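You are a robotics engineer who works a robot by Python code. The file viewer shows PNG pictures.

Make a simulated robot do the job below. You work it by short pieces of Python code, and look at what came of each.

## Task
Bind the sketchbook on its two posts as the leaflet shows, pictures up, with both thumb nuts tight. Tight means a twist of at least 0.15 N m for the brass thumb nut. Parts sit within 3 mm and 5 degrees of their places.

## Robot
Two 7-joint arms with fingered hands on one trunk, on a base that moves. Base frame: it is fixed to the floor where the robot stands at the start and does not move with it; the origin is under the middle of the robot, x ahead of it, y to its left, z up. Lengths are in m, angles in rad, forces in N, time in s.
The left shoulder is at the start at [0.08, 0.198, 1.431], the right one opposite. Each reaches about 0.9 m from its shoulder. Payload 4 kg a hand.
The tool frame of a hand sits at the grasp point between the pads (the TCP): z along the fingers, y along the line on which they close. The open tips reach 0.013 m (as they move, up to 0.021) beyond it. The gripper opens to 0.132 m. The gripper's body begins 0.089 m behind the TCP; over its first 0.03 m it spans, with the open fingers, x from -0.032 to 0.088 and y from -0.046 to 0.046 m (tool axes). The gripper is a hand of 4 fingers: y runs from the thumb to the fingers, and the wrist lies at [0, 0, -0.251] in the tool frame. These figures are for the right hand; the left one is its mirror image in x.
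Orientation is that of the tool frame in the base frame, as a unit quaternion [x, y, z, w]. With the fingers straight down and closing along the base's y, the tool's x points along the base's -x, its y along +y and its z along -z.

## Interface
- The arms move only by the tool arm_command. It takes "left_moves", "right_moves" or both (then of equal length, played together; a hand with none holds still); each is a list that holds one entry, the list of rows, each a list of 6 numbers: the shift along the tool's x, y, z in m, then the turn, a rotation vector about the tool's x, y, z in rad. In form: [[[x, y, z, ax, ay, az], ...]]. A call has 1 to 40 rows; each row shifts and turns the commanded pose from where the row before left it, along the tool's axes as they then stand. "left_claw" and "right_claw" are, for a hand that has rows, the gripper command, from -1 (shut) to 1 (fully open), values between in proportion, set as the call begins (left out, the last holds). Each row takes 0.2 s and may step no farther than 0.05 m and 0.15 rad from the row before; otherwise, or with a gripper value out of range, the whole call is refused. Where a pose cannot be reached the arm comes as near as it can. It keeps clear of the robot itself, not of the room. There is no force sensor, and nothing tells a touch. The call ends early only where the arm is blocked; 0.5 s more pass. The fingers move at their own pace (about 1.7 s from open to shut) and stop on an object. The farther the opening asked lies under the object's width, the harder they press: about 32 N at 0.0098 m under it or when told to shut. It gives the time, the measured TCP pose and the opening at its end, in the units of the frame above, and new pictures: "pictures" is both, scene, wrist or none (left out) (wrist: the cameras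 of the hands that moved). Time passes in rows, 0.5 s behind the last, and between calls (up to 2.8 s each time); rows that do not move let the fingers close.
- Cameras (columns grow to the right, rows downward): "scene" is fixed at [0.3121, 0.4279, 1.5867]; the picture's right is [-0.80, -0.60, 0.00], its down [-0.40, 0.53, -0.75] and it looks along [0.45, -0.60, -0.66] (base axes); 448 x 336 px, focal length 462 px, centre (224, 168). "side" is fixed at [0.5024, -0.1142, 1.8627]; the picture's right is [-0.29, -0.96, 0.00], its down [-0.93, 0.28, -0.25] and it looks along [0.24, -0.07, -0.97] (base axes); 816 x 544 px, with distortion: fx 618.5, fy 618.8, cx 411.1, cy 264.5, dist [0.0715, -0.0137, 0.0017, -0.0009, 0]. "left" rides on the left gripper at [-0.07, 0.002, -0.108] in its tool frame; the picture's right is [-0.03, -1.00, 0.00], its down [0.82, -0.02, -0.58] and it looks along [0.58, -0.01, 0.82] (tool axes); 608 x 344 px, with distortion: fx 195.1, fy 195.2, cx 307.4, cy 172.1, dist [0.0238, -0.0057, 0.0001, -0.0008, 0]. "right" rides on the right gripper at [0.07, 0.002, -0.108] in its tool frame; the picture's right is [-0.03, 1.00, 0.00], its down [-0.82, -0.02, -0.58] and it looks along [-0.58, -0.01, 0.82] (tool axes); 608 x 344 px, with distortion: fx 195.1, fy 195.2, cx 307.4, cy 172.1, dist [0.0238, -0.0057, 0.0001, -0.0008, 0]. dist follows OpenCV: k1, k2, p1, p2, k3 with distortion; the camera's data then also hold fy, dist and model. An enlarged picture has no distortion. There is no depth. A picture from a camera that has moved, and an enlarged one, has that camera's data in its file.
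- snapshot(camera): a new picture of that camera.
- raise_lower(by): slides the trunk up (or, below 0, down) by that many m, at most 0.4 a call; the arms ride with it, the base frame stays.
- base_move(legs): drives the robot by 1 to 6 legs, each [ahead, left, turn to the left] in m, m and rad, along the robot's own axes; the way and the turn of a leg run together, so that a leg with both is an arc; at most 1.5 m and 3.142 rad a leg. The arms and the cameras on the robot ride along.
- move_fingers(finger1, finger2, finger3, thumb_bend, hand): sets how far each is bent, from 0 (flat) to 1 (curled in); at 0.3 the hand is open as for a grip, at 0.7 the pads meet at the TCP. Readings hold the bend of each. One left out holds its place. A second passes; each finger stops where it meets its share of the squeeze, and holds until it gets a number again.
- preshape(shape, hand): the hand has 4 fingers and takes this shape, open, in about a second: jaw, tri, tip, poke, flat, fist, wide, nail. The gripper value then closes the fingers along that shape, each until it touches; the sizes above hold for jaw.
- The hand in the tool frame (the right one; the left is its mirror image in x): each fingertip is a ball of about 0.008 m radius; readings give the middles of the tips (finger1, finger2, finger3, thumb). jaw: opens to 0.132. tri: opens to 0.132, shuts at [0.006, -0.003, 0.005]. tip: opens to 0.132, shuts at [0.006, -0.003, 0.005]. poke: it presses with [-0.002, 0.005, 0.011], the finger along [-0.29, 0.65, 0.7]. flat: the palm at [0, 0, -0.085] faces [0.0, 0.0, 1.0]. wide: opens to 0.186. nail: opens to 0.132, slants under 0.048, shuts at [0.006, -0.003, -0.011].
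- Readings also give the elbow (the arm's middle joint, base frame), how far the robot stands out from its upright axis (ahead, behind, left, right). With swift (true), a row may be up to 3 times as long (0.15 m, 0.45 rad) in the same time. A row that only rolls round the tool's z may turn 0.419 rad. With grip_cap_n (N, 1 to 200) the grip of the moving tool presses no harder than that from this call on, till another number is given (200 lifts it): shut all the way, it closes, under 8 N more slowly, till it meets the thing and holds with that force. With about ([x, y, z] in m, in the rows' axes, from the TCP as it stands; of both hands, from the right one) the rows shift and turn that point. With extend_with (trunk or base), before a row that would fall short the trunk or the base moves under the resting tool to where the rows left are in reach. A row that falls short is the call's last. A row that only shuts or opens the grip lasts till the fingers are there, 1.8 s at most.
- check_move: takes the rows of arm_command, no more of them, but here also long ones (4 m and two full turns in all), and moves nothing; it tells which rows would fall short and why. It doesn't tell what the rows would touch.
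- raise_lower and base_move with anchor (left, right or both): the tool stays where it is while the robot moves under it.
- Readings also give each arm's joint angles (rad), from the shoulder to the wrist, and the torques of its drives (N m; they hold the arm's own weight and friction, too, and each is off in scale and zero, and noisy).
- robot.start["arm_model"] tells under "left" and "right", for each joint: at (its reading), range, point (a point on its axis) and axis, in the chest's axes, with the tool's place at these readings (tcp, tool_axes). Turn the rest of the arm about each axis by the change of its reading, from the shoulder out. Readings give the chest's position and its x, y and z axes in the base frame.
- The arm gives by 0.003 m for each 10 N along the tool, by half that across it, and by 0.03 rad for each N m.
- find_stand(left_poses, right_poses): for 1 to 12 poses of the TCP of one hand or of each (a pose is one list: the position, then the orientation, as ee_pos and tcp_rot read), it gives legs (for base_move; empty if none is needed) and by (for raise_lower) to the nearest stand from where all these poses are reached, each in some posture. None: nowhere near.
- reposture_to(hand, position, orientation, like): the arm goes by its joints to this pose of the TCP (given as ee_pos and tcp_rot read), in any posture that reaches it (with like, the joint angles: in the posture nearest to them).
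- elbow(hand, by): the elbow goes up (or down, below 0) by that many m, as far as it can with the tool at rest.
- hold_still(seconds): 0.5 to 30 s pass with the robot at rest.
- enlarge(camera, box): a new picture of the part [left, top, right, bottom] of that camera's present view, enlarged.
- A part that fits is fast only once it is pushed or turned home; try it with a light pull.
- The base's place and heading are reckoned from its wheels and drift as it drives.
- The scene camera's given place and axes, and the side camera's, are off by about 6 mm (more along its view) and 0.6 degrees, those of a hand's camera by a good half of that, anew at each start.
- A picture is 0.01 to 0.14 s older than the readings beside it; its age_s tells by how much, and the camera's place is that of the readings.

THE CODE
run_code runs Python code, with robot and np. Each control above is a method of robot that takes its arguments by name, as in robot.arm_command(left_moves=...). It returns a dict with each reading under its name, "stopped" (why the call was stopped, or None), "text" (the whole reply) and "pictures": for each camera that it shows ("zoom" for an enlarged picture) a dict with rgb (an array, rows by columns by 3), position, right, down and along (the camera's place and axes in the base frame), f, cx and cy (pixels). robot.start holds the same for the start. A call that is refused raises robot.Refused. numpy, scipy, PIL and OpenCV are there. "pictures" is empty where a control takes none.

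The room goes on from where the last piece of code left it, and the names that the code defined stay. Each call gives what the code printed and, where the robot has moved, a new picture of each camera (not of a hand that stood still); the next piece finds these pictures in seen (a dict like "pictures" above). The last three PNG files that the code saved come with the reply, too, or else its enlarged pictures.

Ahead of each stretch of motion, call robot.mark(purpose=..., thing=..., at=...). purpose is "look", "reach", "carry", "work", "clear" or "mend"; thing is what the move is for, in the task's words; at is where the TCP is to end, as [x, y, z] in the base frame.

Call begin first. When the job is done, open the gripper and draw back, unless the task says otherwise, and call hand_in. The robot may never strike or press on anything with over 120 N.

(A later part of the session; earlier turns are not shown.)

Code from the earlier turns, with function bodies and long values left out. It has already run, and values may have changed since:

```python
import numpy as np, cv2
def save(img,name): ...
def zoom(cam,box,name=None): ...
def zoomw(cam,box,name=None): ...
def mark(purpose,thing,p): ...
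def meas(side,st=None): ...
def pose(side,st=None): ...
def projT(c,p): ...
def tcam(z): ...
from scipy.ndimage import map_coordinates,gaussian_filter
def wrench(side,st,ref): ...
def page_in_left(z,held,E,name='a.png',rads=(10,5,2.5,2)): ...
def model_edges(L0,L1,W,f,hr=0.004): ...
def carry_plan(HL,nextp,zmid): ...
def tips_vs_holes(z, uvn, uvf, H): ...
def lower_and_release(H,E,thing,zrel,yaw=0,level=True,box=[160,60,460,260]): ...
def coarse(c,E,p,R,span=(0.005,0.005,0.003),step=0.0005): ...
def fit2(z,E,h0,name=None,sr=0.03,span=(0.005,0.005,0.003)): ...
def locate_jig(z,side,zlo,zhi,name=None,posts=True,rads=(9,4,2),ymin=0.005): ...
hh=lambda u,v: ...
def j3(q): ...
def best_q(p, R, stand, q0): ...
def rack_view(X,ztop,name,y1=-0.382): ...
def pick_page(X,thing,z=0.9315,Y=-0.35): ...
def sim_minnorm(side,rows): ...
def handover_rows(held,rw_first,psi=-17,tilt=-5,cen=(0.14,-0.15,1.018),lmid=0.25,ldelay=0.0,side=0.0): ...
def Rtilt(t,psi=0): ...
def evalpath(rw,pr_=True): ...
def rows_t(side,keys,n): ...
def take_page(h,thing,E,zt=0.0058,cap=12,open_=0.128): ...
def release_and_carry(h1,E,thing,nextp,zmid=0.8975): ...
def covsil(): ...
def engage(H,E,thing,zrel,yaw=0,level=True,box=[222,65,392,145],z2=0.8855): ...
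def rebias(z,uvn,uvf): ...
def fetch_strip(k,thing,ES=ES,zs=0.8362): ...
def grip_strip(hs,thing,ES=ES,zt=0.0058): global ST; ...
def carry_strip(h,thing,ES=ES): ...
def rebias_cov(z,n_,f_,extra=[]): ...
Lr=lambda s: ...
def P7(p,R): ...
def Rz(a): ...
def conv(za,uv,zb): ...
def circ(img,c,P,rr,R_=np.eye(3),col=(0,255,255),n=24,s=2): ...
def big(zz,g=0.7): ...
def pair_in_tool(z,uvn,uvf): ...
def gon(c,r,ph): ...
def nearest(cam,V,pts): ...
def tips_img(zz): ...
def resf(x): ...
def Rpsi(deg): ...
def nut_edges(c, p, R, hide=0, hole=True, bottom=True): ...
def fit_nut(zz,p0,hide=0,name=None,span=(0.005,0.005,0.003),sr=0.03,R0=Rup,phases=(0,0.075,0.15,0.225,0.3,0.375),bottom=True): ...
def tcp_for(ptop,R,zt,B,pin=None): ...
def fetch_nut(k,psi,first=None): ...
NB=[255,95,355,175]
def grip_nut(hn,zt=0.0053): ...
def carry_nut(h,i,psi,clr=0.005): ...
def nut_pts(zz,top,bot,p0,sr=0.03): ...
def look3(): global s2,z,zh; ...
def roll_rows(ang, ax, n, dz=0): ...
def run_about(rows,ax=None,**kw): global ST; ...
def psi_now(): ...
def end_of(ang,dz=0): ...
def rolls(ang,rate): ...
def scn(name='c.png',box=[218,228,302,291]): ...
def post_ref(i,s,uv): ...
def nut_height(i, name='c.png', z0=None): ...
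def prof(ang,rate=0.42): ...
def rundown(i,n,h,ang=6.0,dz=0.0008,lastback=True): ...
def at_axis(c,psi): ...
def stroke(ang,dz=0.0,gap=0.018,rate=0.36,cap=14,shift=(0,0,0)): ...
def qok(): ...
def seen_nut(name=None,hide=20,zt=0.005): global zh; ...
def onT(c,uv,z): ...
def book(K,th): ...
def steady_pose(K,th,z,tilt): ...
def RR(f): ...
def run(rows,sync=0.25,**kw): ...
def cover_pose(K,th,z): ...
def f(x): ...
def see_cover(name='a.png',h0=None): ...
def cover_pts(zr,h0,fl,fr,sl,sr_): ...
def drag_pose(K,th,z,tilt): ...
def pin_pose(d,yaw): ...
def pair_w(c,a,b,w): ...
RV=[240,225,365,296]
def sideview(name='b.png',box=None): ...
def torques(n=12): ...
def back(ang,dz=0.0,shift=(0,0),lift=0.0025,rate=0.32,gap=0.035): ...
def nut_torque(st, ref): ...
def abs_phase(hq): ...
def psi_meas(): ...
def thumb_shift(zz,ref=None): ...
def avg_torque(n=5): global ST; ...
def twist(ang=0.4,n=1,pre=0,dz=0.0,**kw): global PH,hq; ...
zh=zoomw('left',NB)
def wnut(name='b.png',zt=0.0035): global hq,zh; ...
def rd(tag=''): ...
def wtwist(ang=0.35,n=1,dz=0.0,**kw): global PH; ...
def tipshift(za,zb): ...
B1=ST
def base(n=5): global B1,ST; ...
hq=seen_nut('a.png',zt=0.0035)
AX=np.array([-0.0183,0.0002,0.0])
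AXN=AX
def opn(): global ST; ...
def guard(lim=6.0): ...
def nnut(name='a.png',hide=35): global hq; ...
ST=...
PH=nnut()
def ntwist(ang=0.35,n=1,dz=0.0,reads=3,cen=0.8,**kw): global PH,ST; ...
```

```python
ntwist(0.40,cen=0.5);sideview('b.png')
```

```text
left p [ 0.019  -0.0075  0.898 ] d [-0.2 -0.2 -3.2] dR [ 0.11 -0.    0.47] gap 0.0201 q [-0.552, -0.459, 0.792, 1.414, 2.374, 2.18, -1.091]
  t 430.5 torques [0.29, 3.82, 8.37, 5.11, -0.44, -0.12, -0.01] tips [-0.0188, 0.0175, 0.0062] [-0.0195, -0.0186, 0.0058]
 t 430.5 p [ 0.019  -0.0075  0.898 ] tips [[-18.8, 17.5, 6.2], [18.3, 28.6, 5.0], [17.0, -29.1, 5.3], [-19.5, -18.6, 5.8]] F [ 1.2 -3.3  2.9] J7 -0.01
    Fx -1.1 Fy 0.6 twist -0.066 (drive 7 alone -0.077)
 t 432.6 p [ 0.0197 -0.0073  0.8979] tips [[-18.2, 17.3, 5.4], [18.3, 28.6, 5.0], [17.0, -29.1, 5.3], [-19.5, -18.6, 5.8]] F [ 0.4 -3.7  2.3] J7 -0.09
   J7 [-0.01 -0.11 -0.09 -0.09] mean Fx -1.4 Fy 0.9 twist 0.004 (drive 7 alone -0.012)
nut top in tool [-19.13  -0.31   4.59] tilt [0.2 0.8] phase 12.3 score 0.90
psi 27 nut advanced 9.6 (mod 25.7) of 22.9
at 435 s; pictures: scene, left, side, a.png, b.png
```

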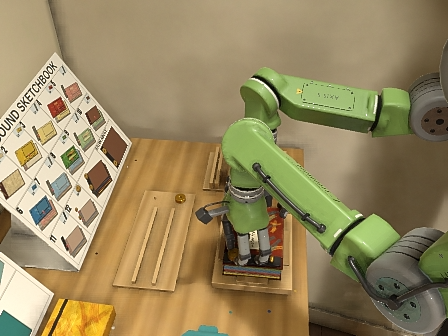

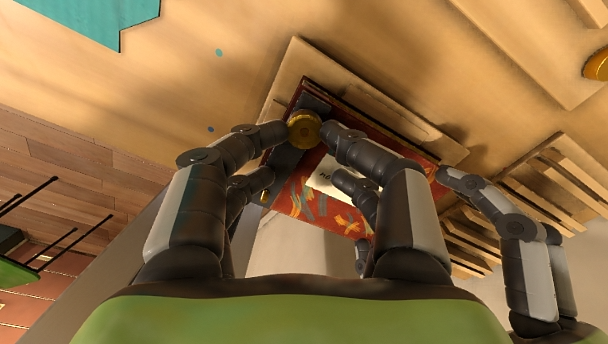

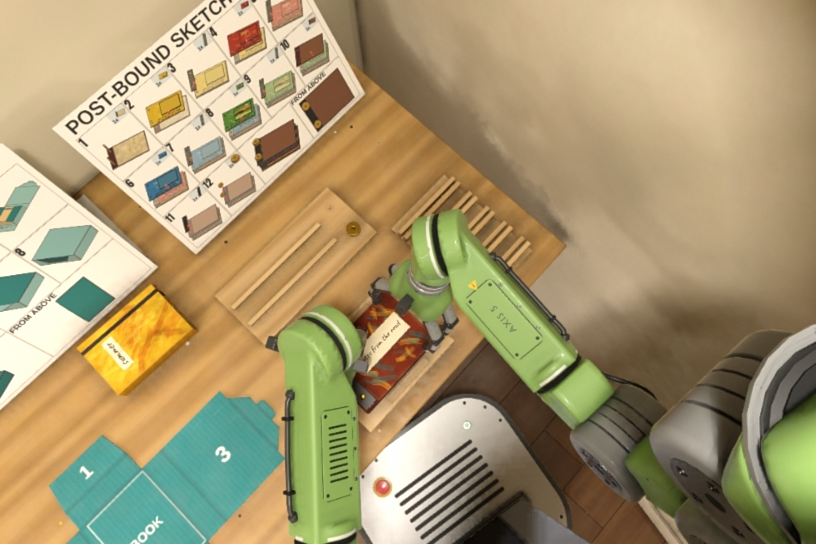

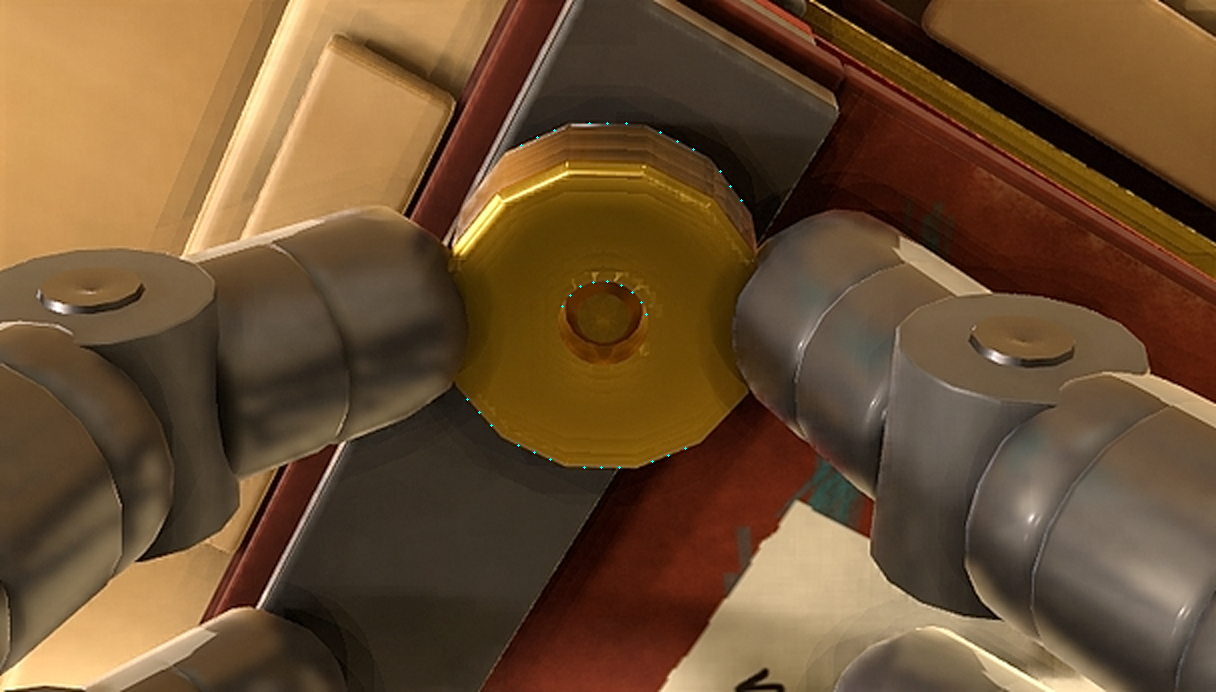

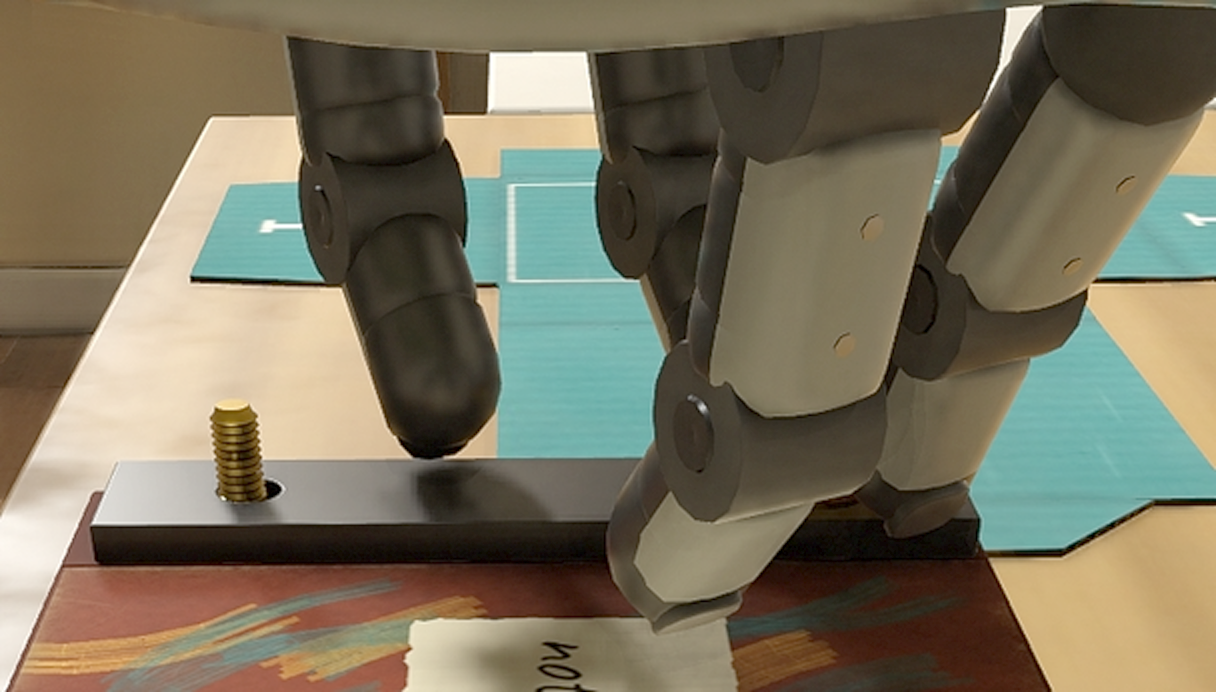

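```python
z0=zh
mark('work','brass thumb nut',end_of(0.2)-[0,0,0.0055])
run_about([[0,0,0,0,0,a] for a in(0.06,0.06,0.05,0.03)],ax=AXN);J=[ST['left_joint torques']];rd()
z1=zoomw('left',NB)
for k in range(4):
    if not guard(): break
    ST=robot.hold_still(seconds=0.5);J.append(ST['left_joint torques'])
J=np.array(J);rd();print('   J7',J[:,6],'mean',nut_torque({'left_joint angles':ST['left_joint angles'],'left_joint torques':J.mean(0)},B1))
ph=nnut();print('advanced',ph-PH);PH=ph
print(thumb_shift(z1,big(z0,0.85)),thumb_shift(zh,big(z0,0.85)),z1.get('age_s'))
```

```text
left p [ 0.0142 -0.005   0.8975] d [-3.6 -1.1 -3.7] dR [ 0.31 -0.27  0.34] gap 0.0195 q [-0.552, -0.487, 0.817, 1.41, 2.381, 2.164, -1.283]
  t 436.7 torques [2.41, 4.75, 9.65, 5.94, -1.46, -1.12, -0.13] tips [-0.0182, 0.0173, 0.0054] [-0.0183, -0.0166, 0.006]
 t 436.7 p [ 0.0142 -0.005   0.8975] tips [[-18.2, 17.3, 5.4], [18.3, 28.6, 5.0], [17.0, -29.1, 5.3], [-18.3, -16.6, 6.0]] F [-3.  -7.3  0.2] J7 -0.13
 t 439.7 p [ 0.0141 -0.0049  0.8975] tips [[-18.2, 17.3, 5.4], [18.3, 28.6, 5.0], [17.0, -29.1, 5.3], [-18.3, -16.6, 6.0]] F [-3.7 -5.9  1. ] J7 -0.03
   J7 [-0.13 -0.05 -0.06 -0.05 -0.03] mean Fx -5.2 Fy 1.2 twist -0.002 (drive 7 alone -0.023)
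nut top in tool [-22.06  -0.6    4.27] tilt [-0.   0.7] phase 0.7 score 0.95
advanced 0.1451398008318492
[(-3, 4, 0.92), (5, 0, 0.93)] [(-3, 4, 0.92), (5, 0, 0.93)] 0.042
at 440 s; pictures: scene, left, side, a.png
```

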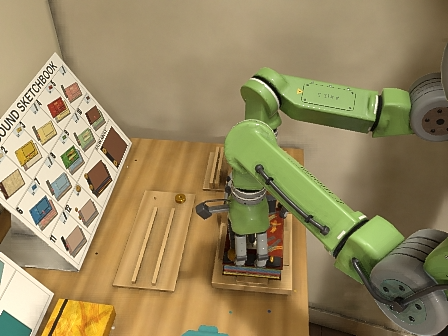

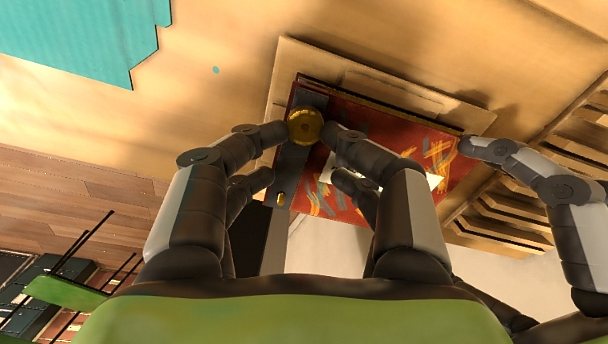

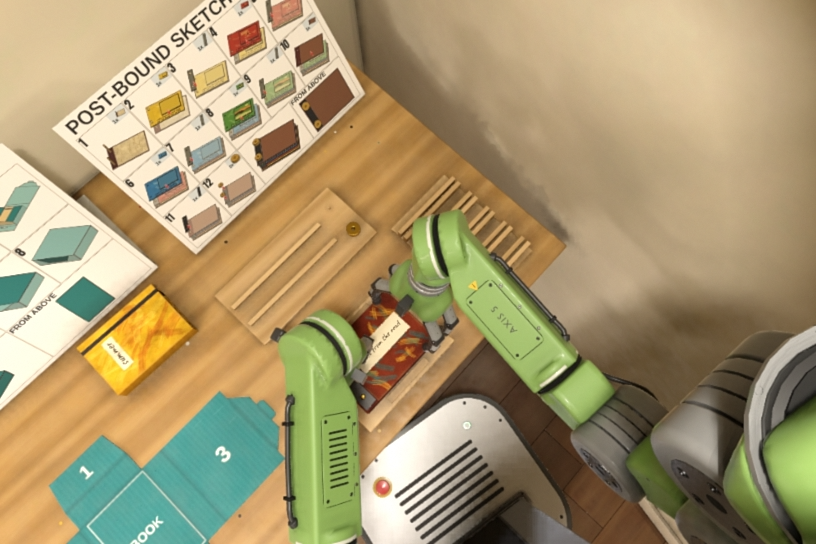

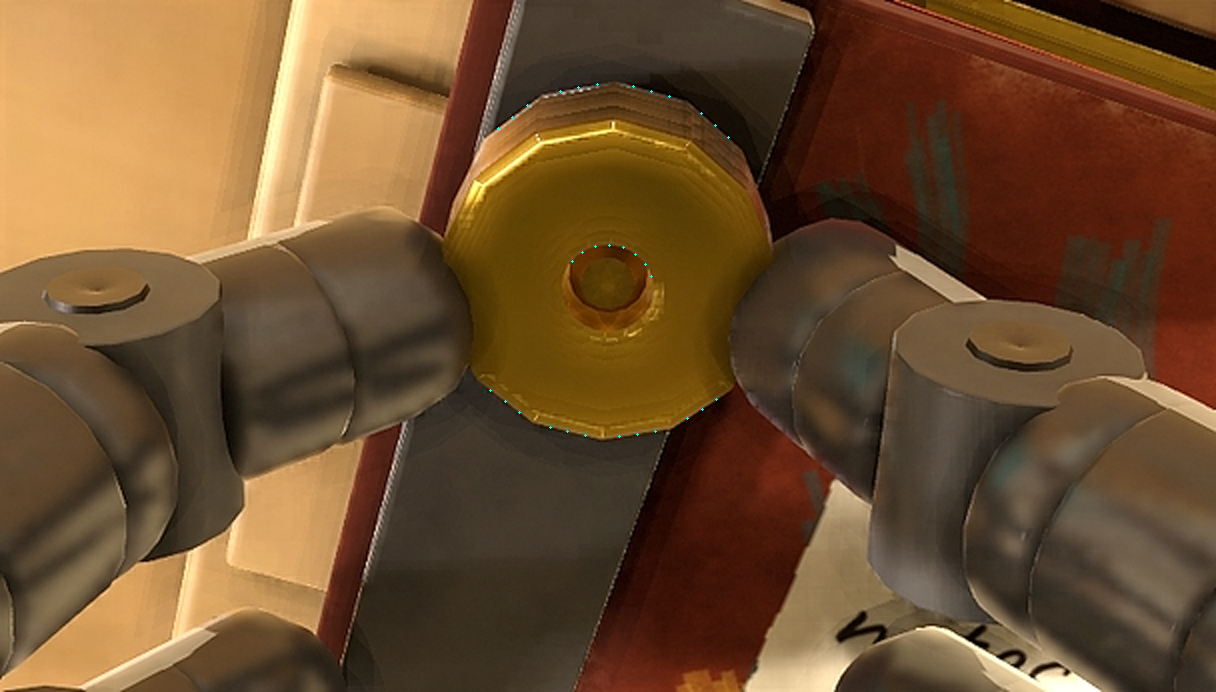

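```python
print(psi_now())
ntwist(1.32,n=3,cen=0.5,reads=2);sideview('b.png');s=scn()
```

```text
15.515486632992978
left p [0.0261 0.018  0.8967] d [-1.6  0.6 -4.5] dR [-0.24 -0.24 -0.09] gap 0.02 q [-0.471, -0.614, 1.009, 1.29, 2.443, 2.066, -2.632]
  t 441.9 torques [-0.4, 4.72, 9.07, 6.32, -0.25, -0.22, -0.18] tips [-0.0182, 0.0173, 0.0054] [-0.0185, -0.0177, 0.0056]
 t 441.9 p [0.0261 0.018  0.8967] tips [[-18.2, 17.3, 5.4], [18.3, 28.6, 5.0], [17.0, -29.1, 5.3], [-18.5, -17.7, 5.6]] F [ 1.9 -1.7  0.8] J7 -0.18
    Fx -0.2 Fy 0.7 twist 0.105 (drive 7 alone 0.092)
 t 443.5 p [0.0267 0.0187 0.8965] tips [[-17.9, 18.1, 5.7], [18.3, 28.6, 5.0], [17.0, -29.1, 5.3], [-18.5, -16.7, 5.7]] F [ 1.1 -3.6  0.3] J7 -0.04
   J7 [-0.18 -0.14 -0.04] mean Fx -0.7 Fy 0.9 twist 0.049 (drive 7 alone 0.032)
nut top in tool [-20.04   0.13   5.15] tilt [0.3 0.1] phase 3.4 score 0.82
psi 300 nut advanced 1.4 (mod 25.7) of 75.6
at 447 s; pictures: scene, left, side, a.png, b.png, c.png
```

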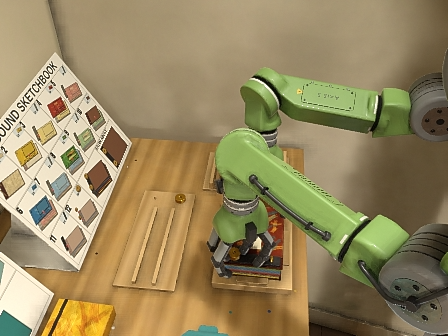

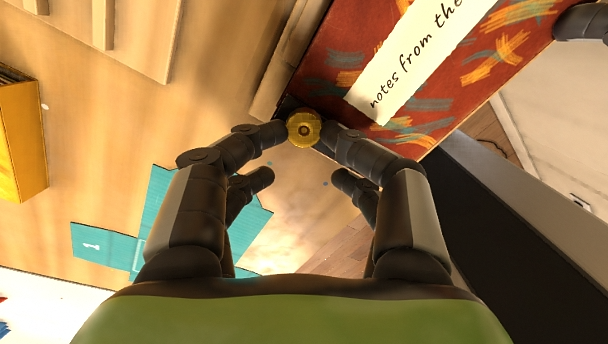

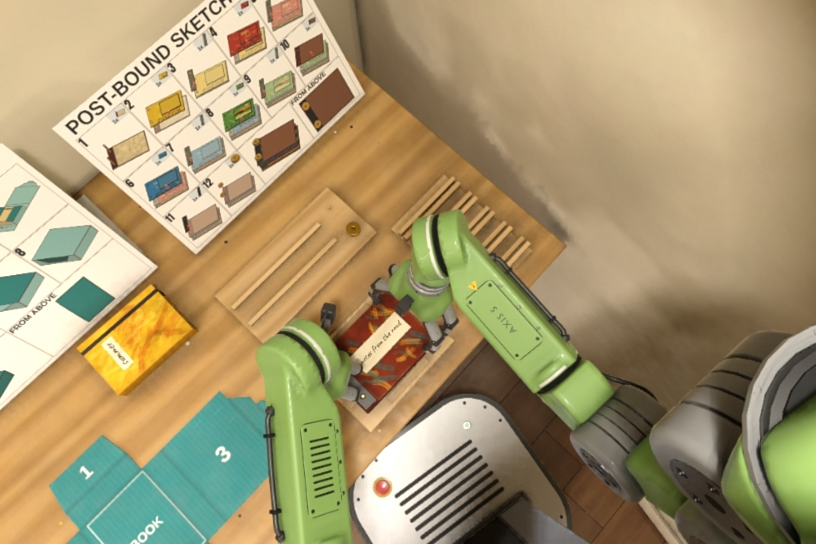

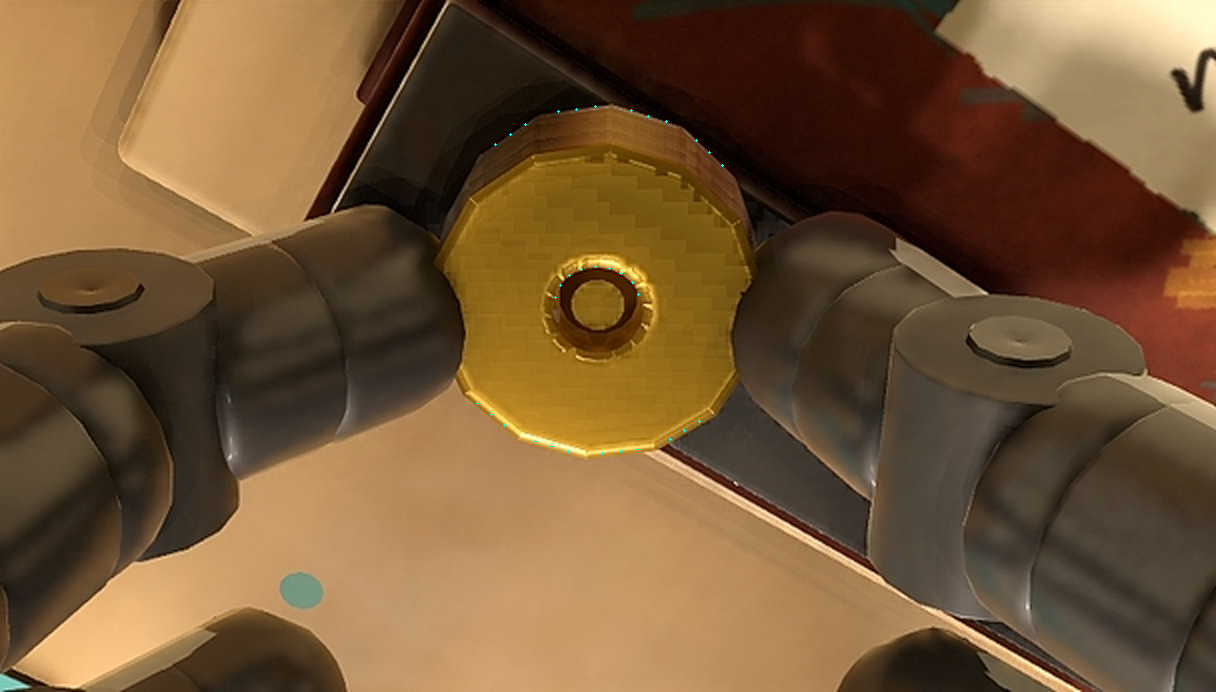

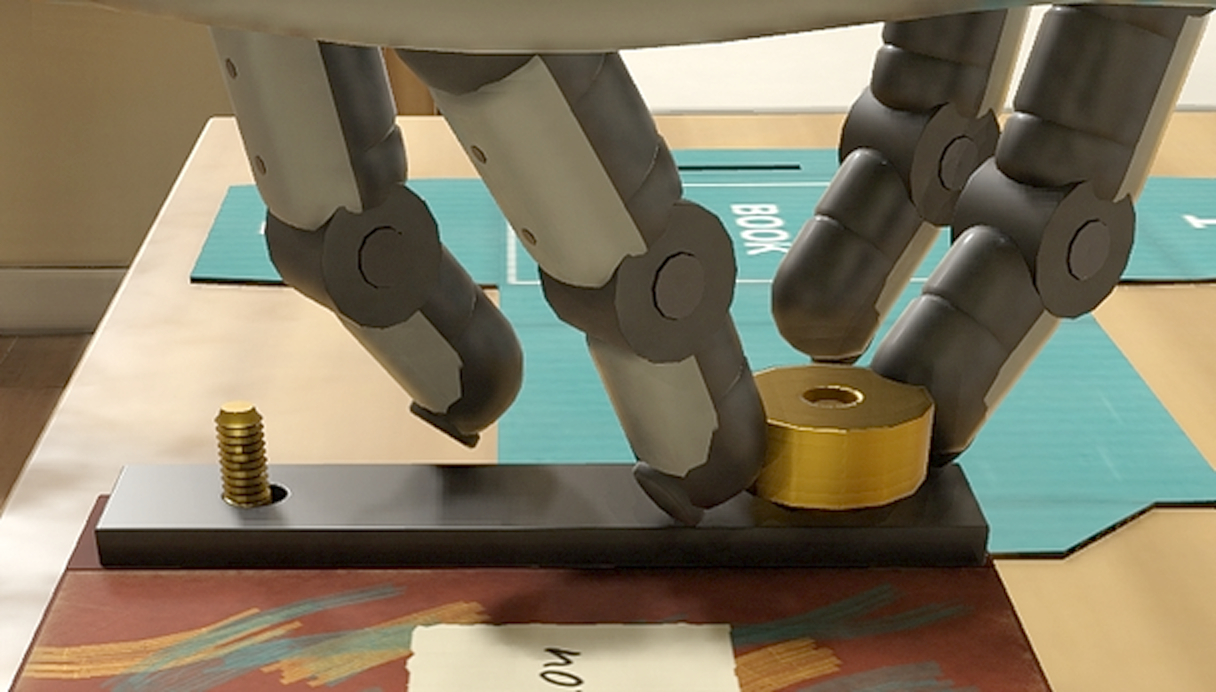

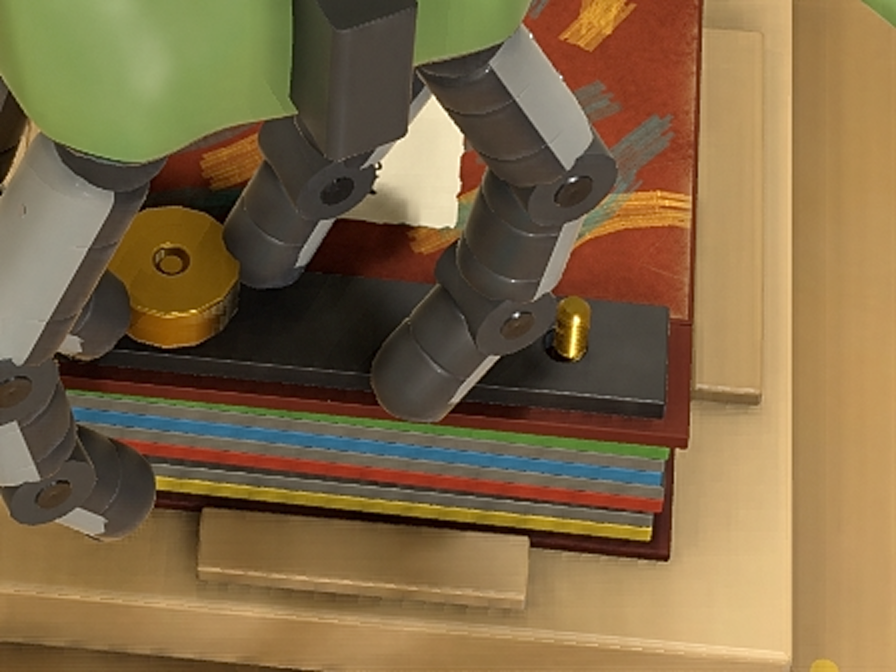

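```python
zlast=zh;hlast=hq
mark('work','brass thumb nut',meas('left')[0])
opn();ST=robot.hold_still(seconds=0.5);base(6)
PH=nnut(None,20);print(PH)
def topmap(zs,h,psi,n=360):
    c=tcam(zs[0]);im=np.mean([z['rgb'].astype(np.float32) for z in zs],0)
    g=np.linspace(-0.0135,0.0135,n);X,Y=np.meshgrid(g,g[::-1])
    R=Rpsi(psi);P=np.stack([X,Y,0*X],-1).reshape(-1,3)@R+h[0]
    U=projT(c,P);o=np.stack([map_coordinates(im[...,k],[U[:,1],U[:,0]],order=1).reshape(n,n) for k in range(3)],-1)
    L=np.log(o[...,:2].sum(-1)+20);hp=gaussian_filter(L,2)-gaussian_filter(L,14)
    return np.clip(128+hp*4000,0,255).astype(np.uint8),o.astype(np.uint8)
zs=[zoomw('left',NB) for k in range(6)]
a1,o1=topmap(zs,hq,psi_now());a0,o0=topmap([z1],(np.array([-0.02206,-0.0006,0.00427]),None),15.5)
save(np.vstack([np.hstack([np.dstack([a0]*3),np.dstack([a1]*3)]),np.hstack([o0,o1])]),'a.png')
```

```text
free [ 0.042  5.117 11.273  6.822 -0.032 -0.025 -0.09 ] [-0.09 -0.08 -0.07 -0.11 -0.09 -0.1 ]
nut top in tool [-18.13  -1.07   3.55] tilt [ 0.5 -0. ] phase 1.9 score 0.71
10.43400201411091
at 457 s; pictures: scene, left, side, a.png
```

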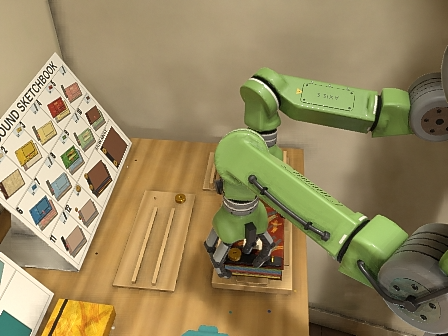

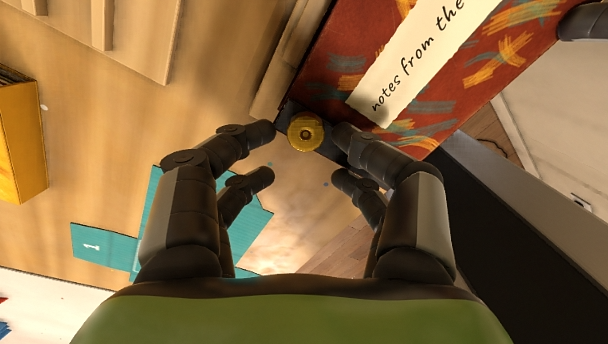

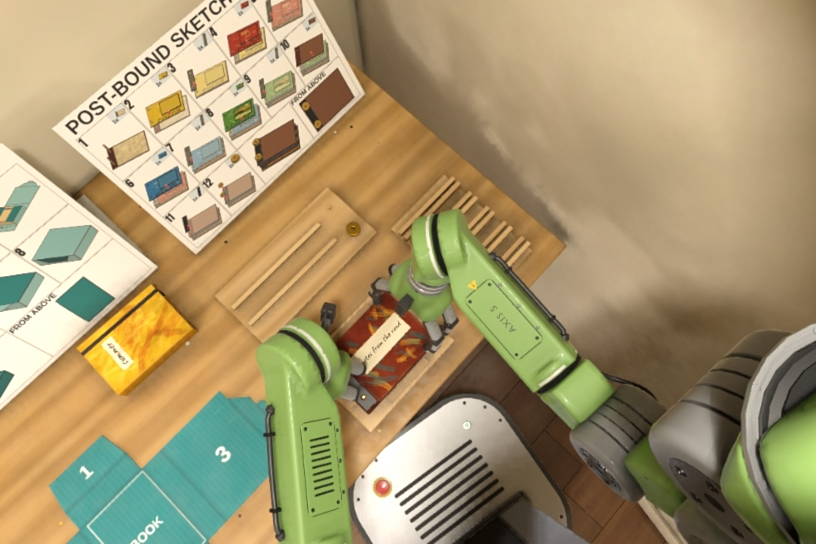

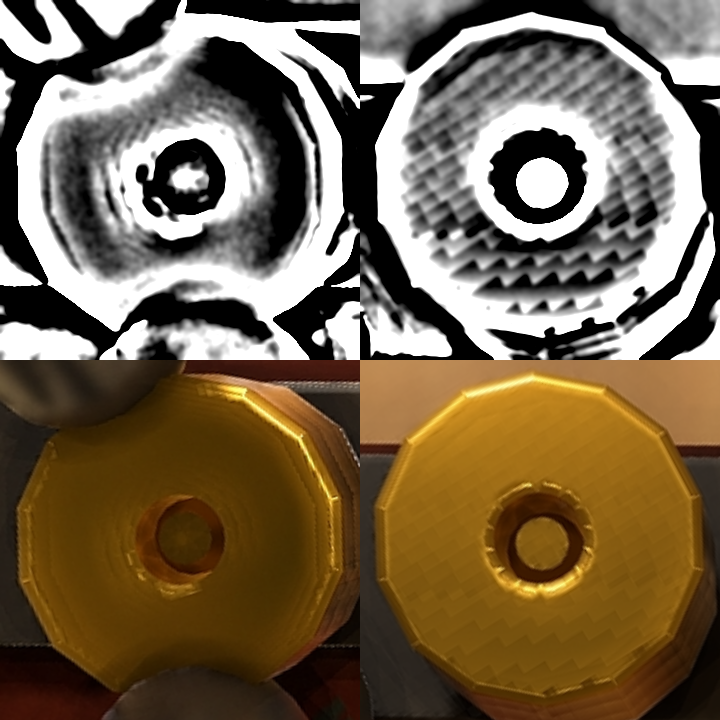

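```python
fr=[]
for k in range(6):
    ST=robot.hold_still(seconds=0.5+0.013*k);z=zoomw('left',[280,108,330,152]);fr.append(z['rgb'].astype(np.float32))
fr=np.array(fr);m=fr.mean(0);sd=fr.std(0).mean(-1)
print(fr.shape,sd.mean(),sd.max())
g=[cv2.cvtColor(f,cv2.COLOR_RGB2GRAY) for f in fr]
H,W=g[0].shape;mask=np.zeros((H,W),np.uint8);cv2.circle(mask,(W//2-10,H//2+10),int(W*0.33),255,-1)
for k in range(1,6):
    wm=np.eye(2,3,dtype=np.float32);cc,wm=cv2.findTransformECC(g[0],g[k],wm,cv2.MOTION_EUCLIDEAN,(3,100,1e-7),mask,3);print(k,'rot %.3f deg'%np.degrees(np.arctan2(wm[1,0],wm[0,0])),wm[:,2].round(2),round(cc,4))
save(np.hstack([m.astype(np.uint8),np.dstack([np.clip(sd*25,0,255).astype(np.uint8)]*3)]),'a.png')
```

```text
(6, 346, 608, 3) 3.8252122 50.540424
1 rot 0.002 deg [0.27 0.24] 0.9983
2 rot -0.030 deg [-0.07  0.03] 0.9994
3 rot 0.073 deg [-0.44 -1.17] 0.9985
4 rot 0.036 deg [-0.14  0.24] 0.9968
5 rot 0.018 deg [ 0.39 -0.3 ] 0.999
at 466 s; pictures: scene, side, a.png
```

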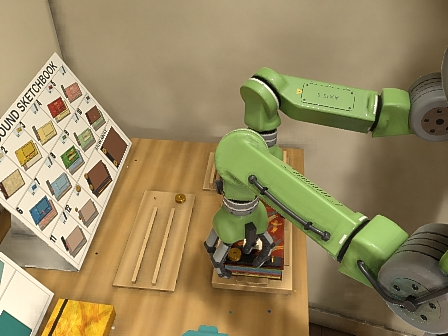

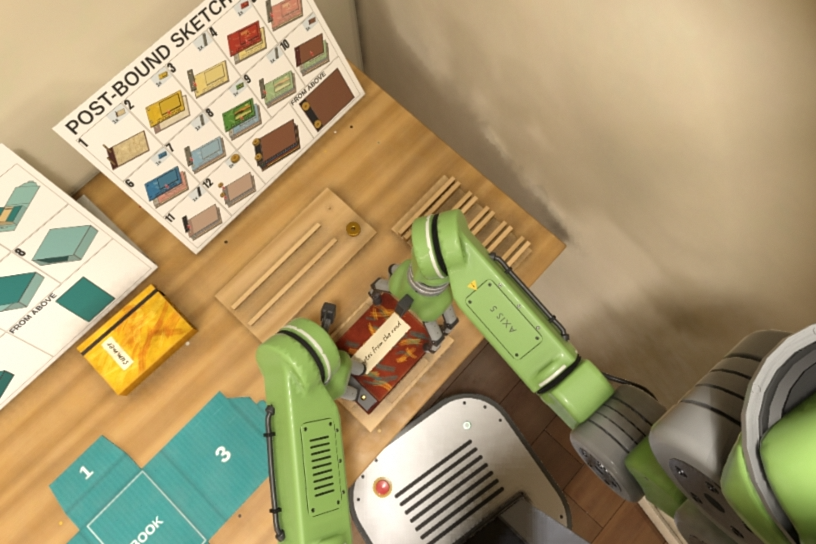

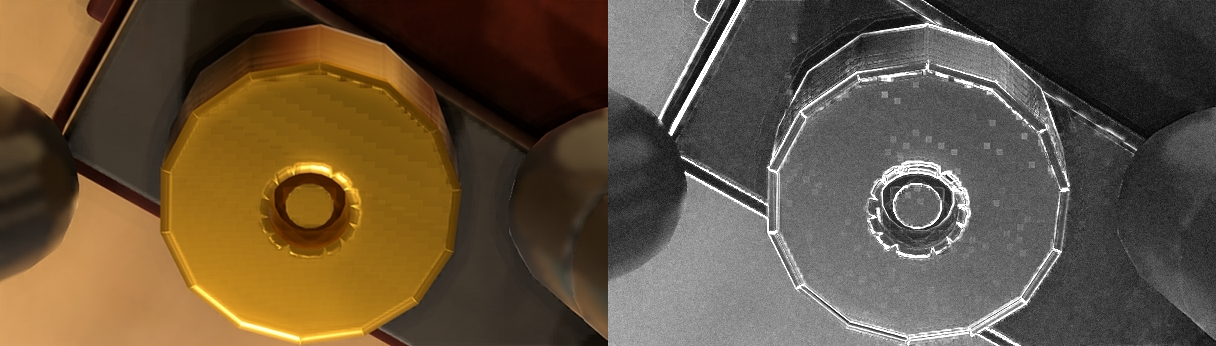

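```python
def tremble(n=6,box=[218,228,302,291]):
    global ST
    fr=[];f2=[]
    for k in range(n):
        ST=robot.hold_still(seconds=0.5+0.013*k);fr.append(zoom('scene',box)['rgb'].astype(np.float32));f2.append(zoomw('right',RV)['rgb'].astype(np.float32))
    out=[]
    for F in(fr,f2):
        F=np.array([gaussian_filter(f/f.mean()*100,(1,1,0)) for f in F]);sd=F.std(0).mean(-1);out.append(np.clip(sd*40,0,255).astype(np.uint8))
    save(cv2.resize(out[0],None,fx=2,fy=2),'a.png');save(cv2.resize(out[1][::-1,::-1],None,fx=2,fy=2),'b.png');return fr,f2
fr,f2=tremble()
```

```text
at 478 s; pictures: scene, side, a.png, b.png
```

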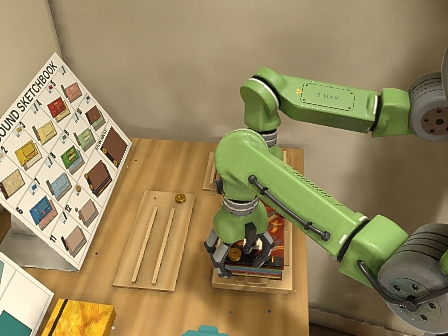

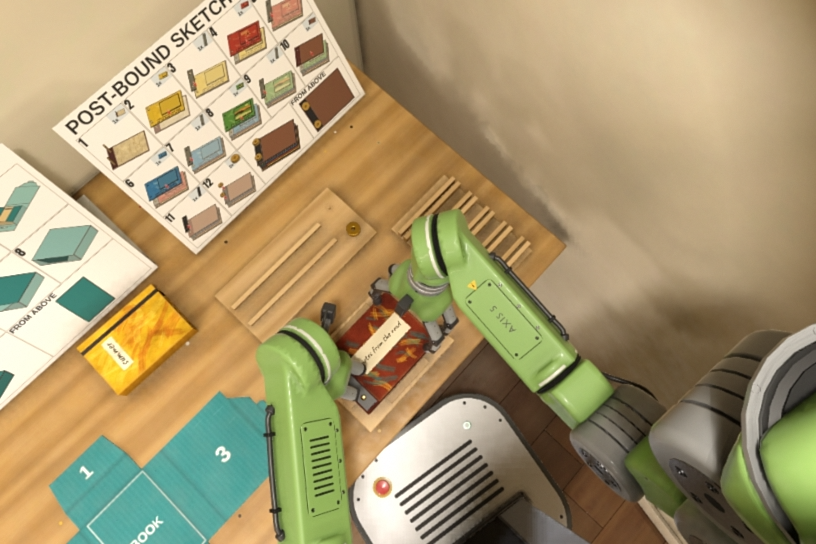

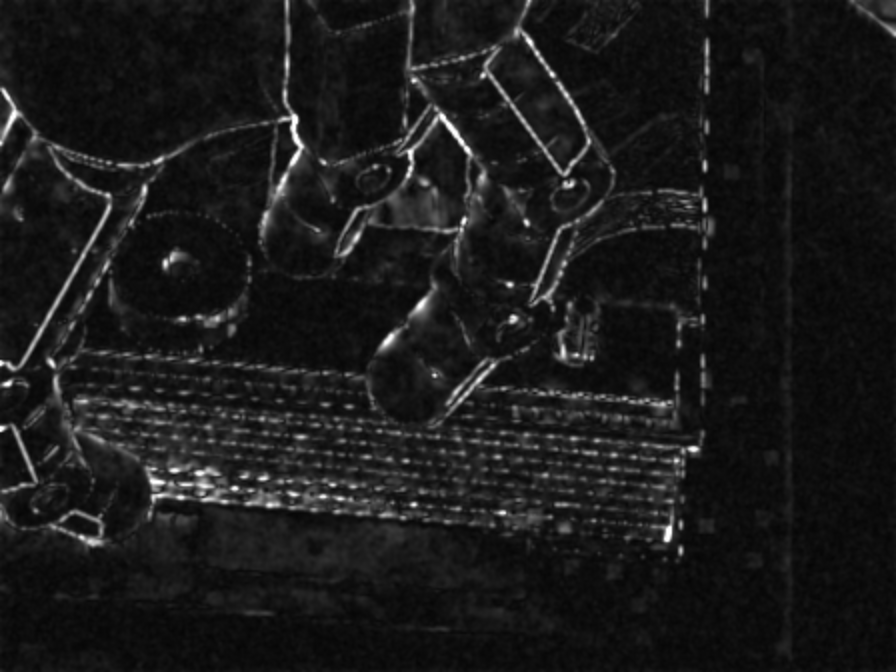

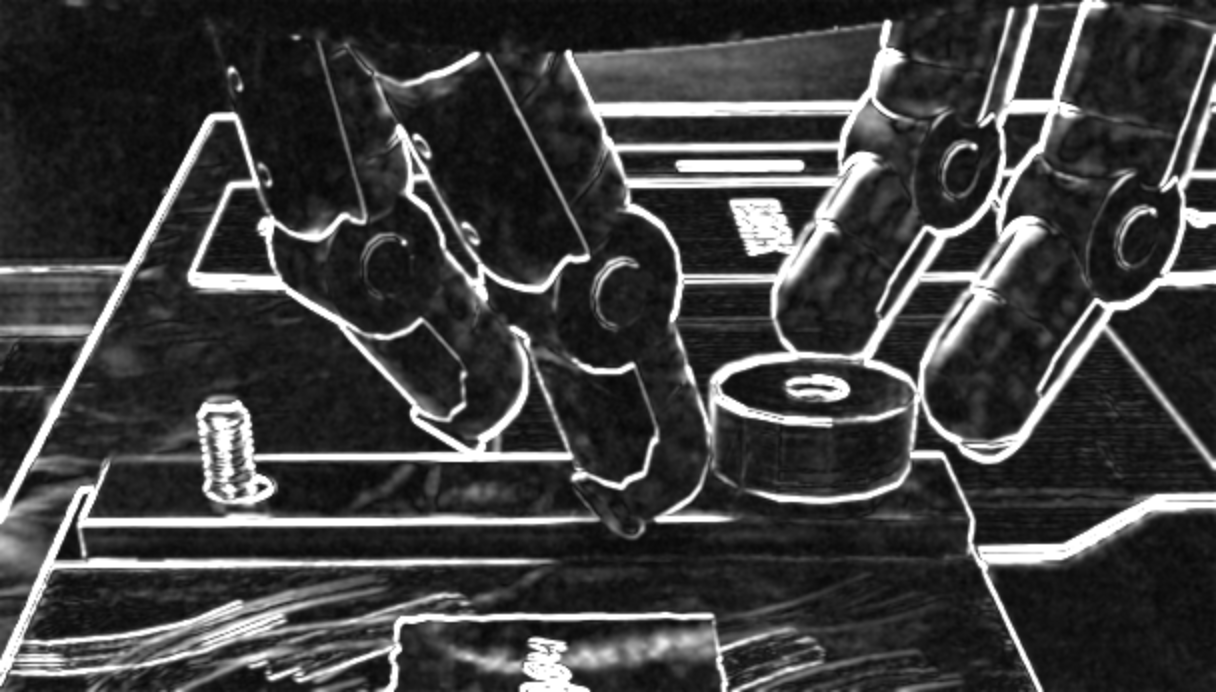

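```python
hq=seen_nut(None,zt=0.0035);PH=abs_phase(hq)
ang=-np.radians(115+360-psi_now());A=prof(ang,0.36);print(np.degrees(ang),len(A))
d=hq[0]-np.array([-0.0183,0.0002,0]);mark('work','brass thumb nut',end_of(ang,-0.008))
rows=[[float(d[0]),float(d[1]),-0.007,0,0,0]]+[[0,0,-0.0065/len(A),0,0,float(a)] for a in A]
run_about(rows,ax=AX,swift=True)
ST=robot.move_fingers(finger1=0.668,thumb_bend=0.668,hand='left');base(5);rd()
hq=seen_nut('a.png',hide=45,zt=0.017);print(PH,abs_phase(hq));sideview('b.png')
```

```text
nut top in tool [-18.59  -0.47   3.52] tilt [0.5 0. ] phase 1.9 score 0.73
-175.1149423242756 10
left p [ 0.0442 -0.0156  0.9098] d [-0.4 -0.1 -4.9] dR [0.08 0.08 0.62] gap 0.0367 q [-0.513, -0.297, 0.627, 1.491, 2.304, 2.297, 0.335]
  t 483.9 torques [-0.02, 7.76, 10.91, 6.6, -0.04, -0.05, -0.11] tips [-0.0181, 0.0261, 0.0059] [-0.0181, -0.0262, 0.0054]
free [-0.218  7.23  10.8    6.616 -0.078 -0.024 -0.046] [-0.05 -0.05 -0.04 -0.04 -0.05]
 t 487.8 p [ 0.044  -0.0156  0.9098] tips [[-18.3, 14.1, 5.9], [18.3, 28.6, 5.0], [17.0, -29.1, 5.3], [-17.5, -15.6, 5.4]] F [-0.  -0.7 -0.5] J7 -0.05
nut top in tool [-17.51  -0.24  15.8 ] tilt [0.2 0.4] phase 22.7 score 0.92
10.472300186921778 10.264077146581563
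at 491 s; pictures: scene, left, side, a.png, b.png
```

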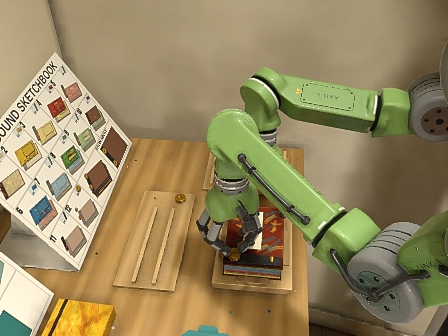

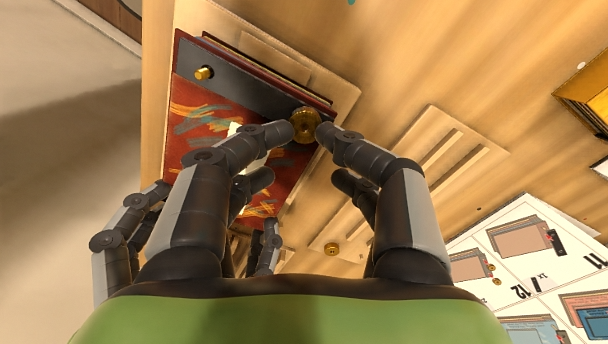

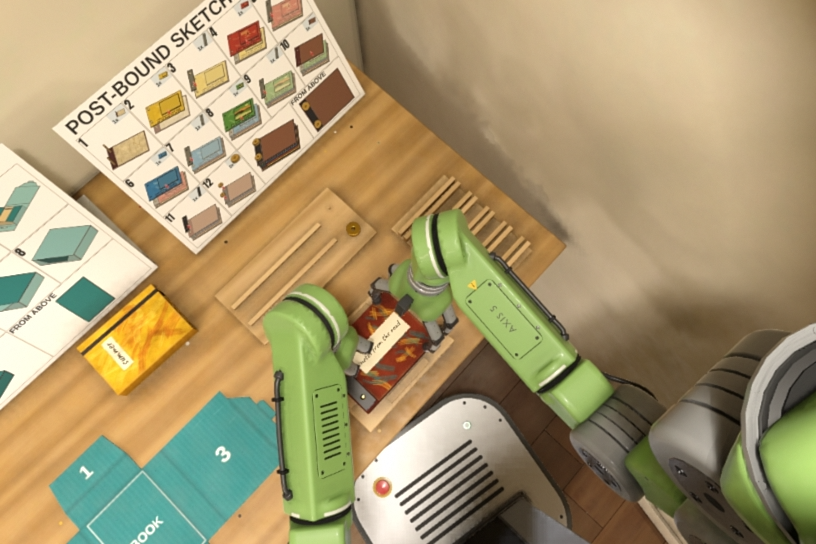

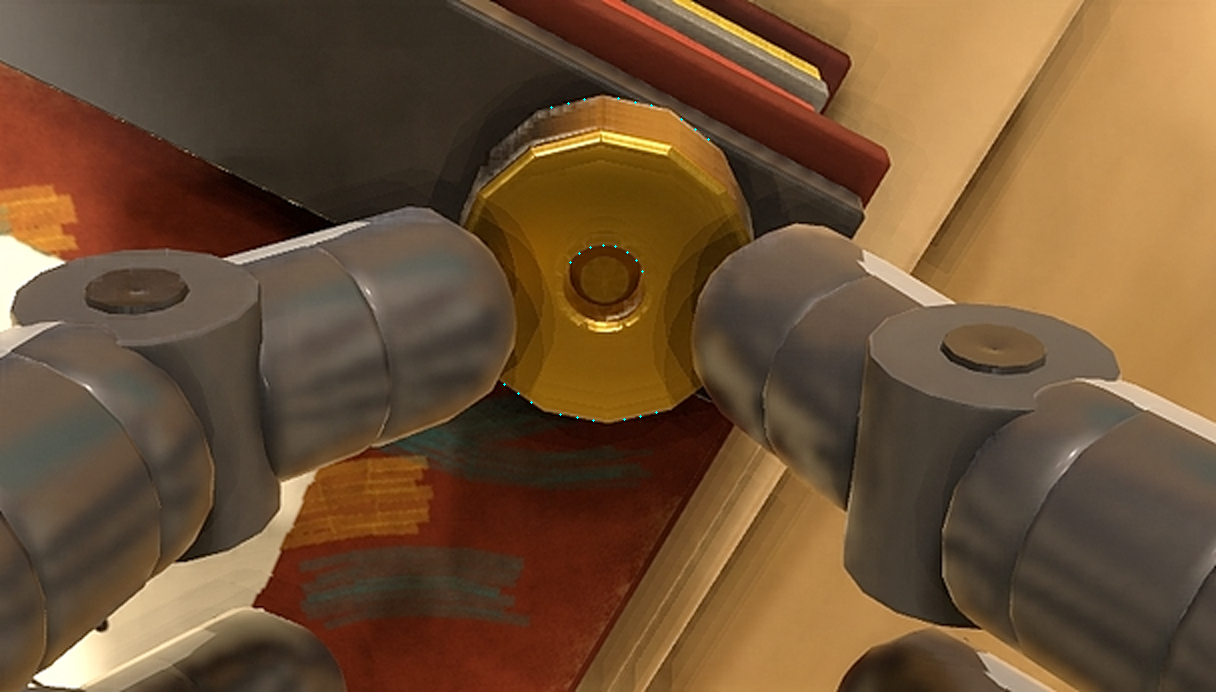

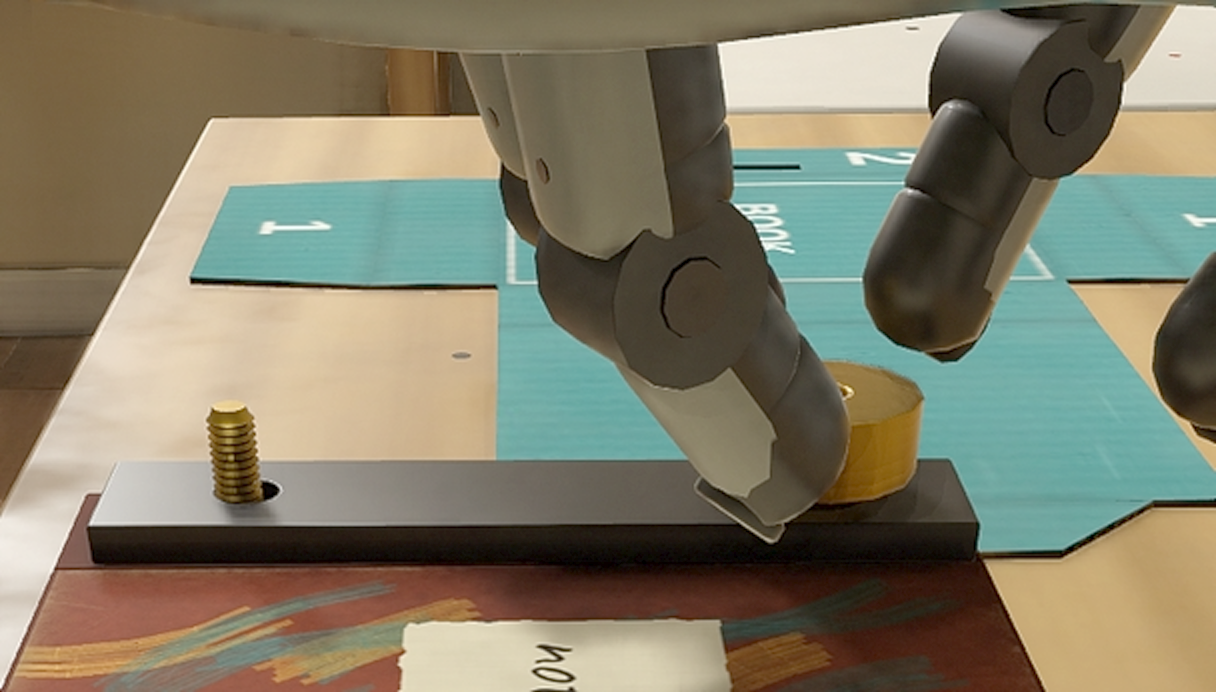

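```python
mark('work','brass thumb nut',meas('left')[0]-[0,0,0.003])
ST=robot.move_fingers(finger1=0.688,thumb_bend=0.694,hand='left');rd()
run_about([[0.0005,0,0.003,0,0,0],[0,0,0.004,0,0,0]],ax=AX);rd();ST=robot.hold_still(seconds=0.5);rd()
hq=seen_nut('a.png',hide=50,zt=0.014);print(abs_phase(hq));sideview('b.png');s=scn()
```

```text
t 492.2 p [ 0.0441 -0.0158  0.9097] tips [[-18.3, 11.4, 6.0], [18.3, 28.6, 5.0], [17.0, -29.1, 5.3], [-16.9, -10.1, 4.8]] F [-0.1 -0.4 -0.5] J7 -0.09
left p [ 0.0445 -0.0165  0.9065] d [-0.3 -0.5 -1.2] dR [0.08 0.08 0.26] gap 0.0059 q [-0.515, -0.284, 0.616, 1.48, 2.311, 2.286, 0.34]
  t 493.0 torques [-0.28, 5.01, 7.4, 3.98, -0.1, -0.29, -0.1] tips [-0.0181, 0.0118, 0.0047] [-0.0169, -0.0101, 0.0048]
 t 493.0 p [ 0.0445 -0.0165  0.9065] tips [[-18.1, 11.8, 4.7], [18.3, 28.6, 5.0], [17.0, -29.1, 5.3], [-16.9, -10.1, 4.8]] F [-1.9  2.  10.8] J7 -0.1
 t 493.7 p [ 0.0443 -0.0169  0.9061] tips [[-18.1, 11.8, 4.7], [18.3, 28.6, 5.0], [17.0, -29.1, 5.3], [-18.2, -11.4, 6.3]] F [-2.8 -0.3  9.3] J7 -0.13
nut top in tool [-18.31  -0.64  13.44] tilt [0.2 0.4] phase 23.6 score 0.84
11.206486949260345
at 498 s; pictures: scene, left, side, a.png, b.png, c.png
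```

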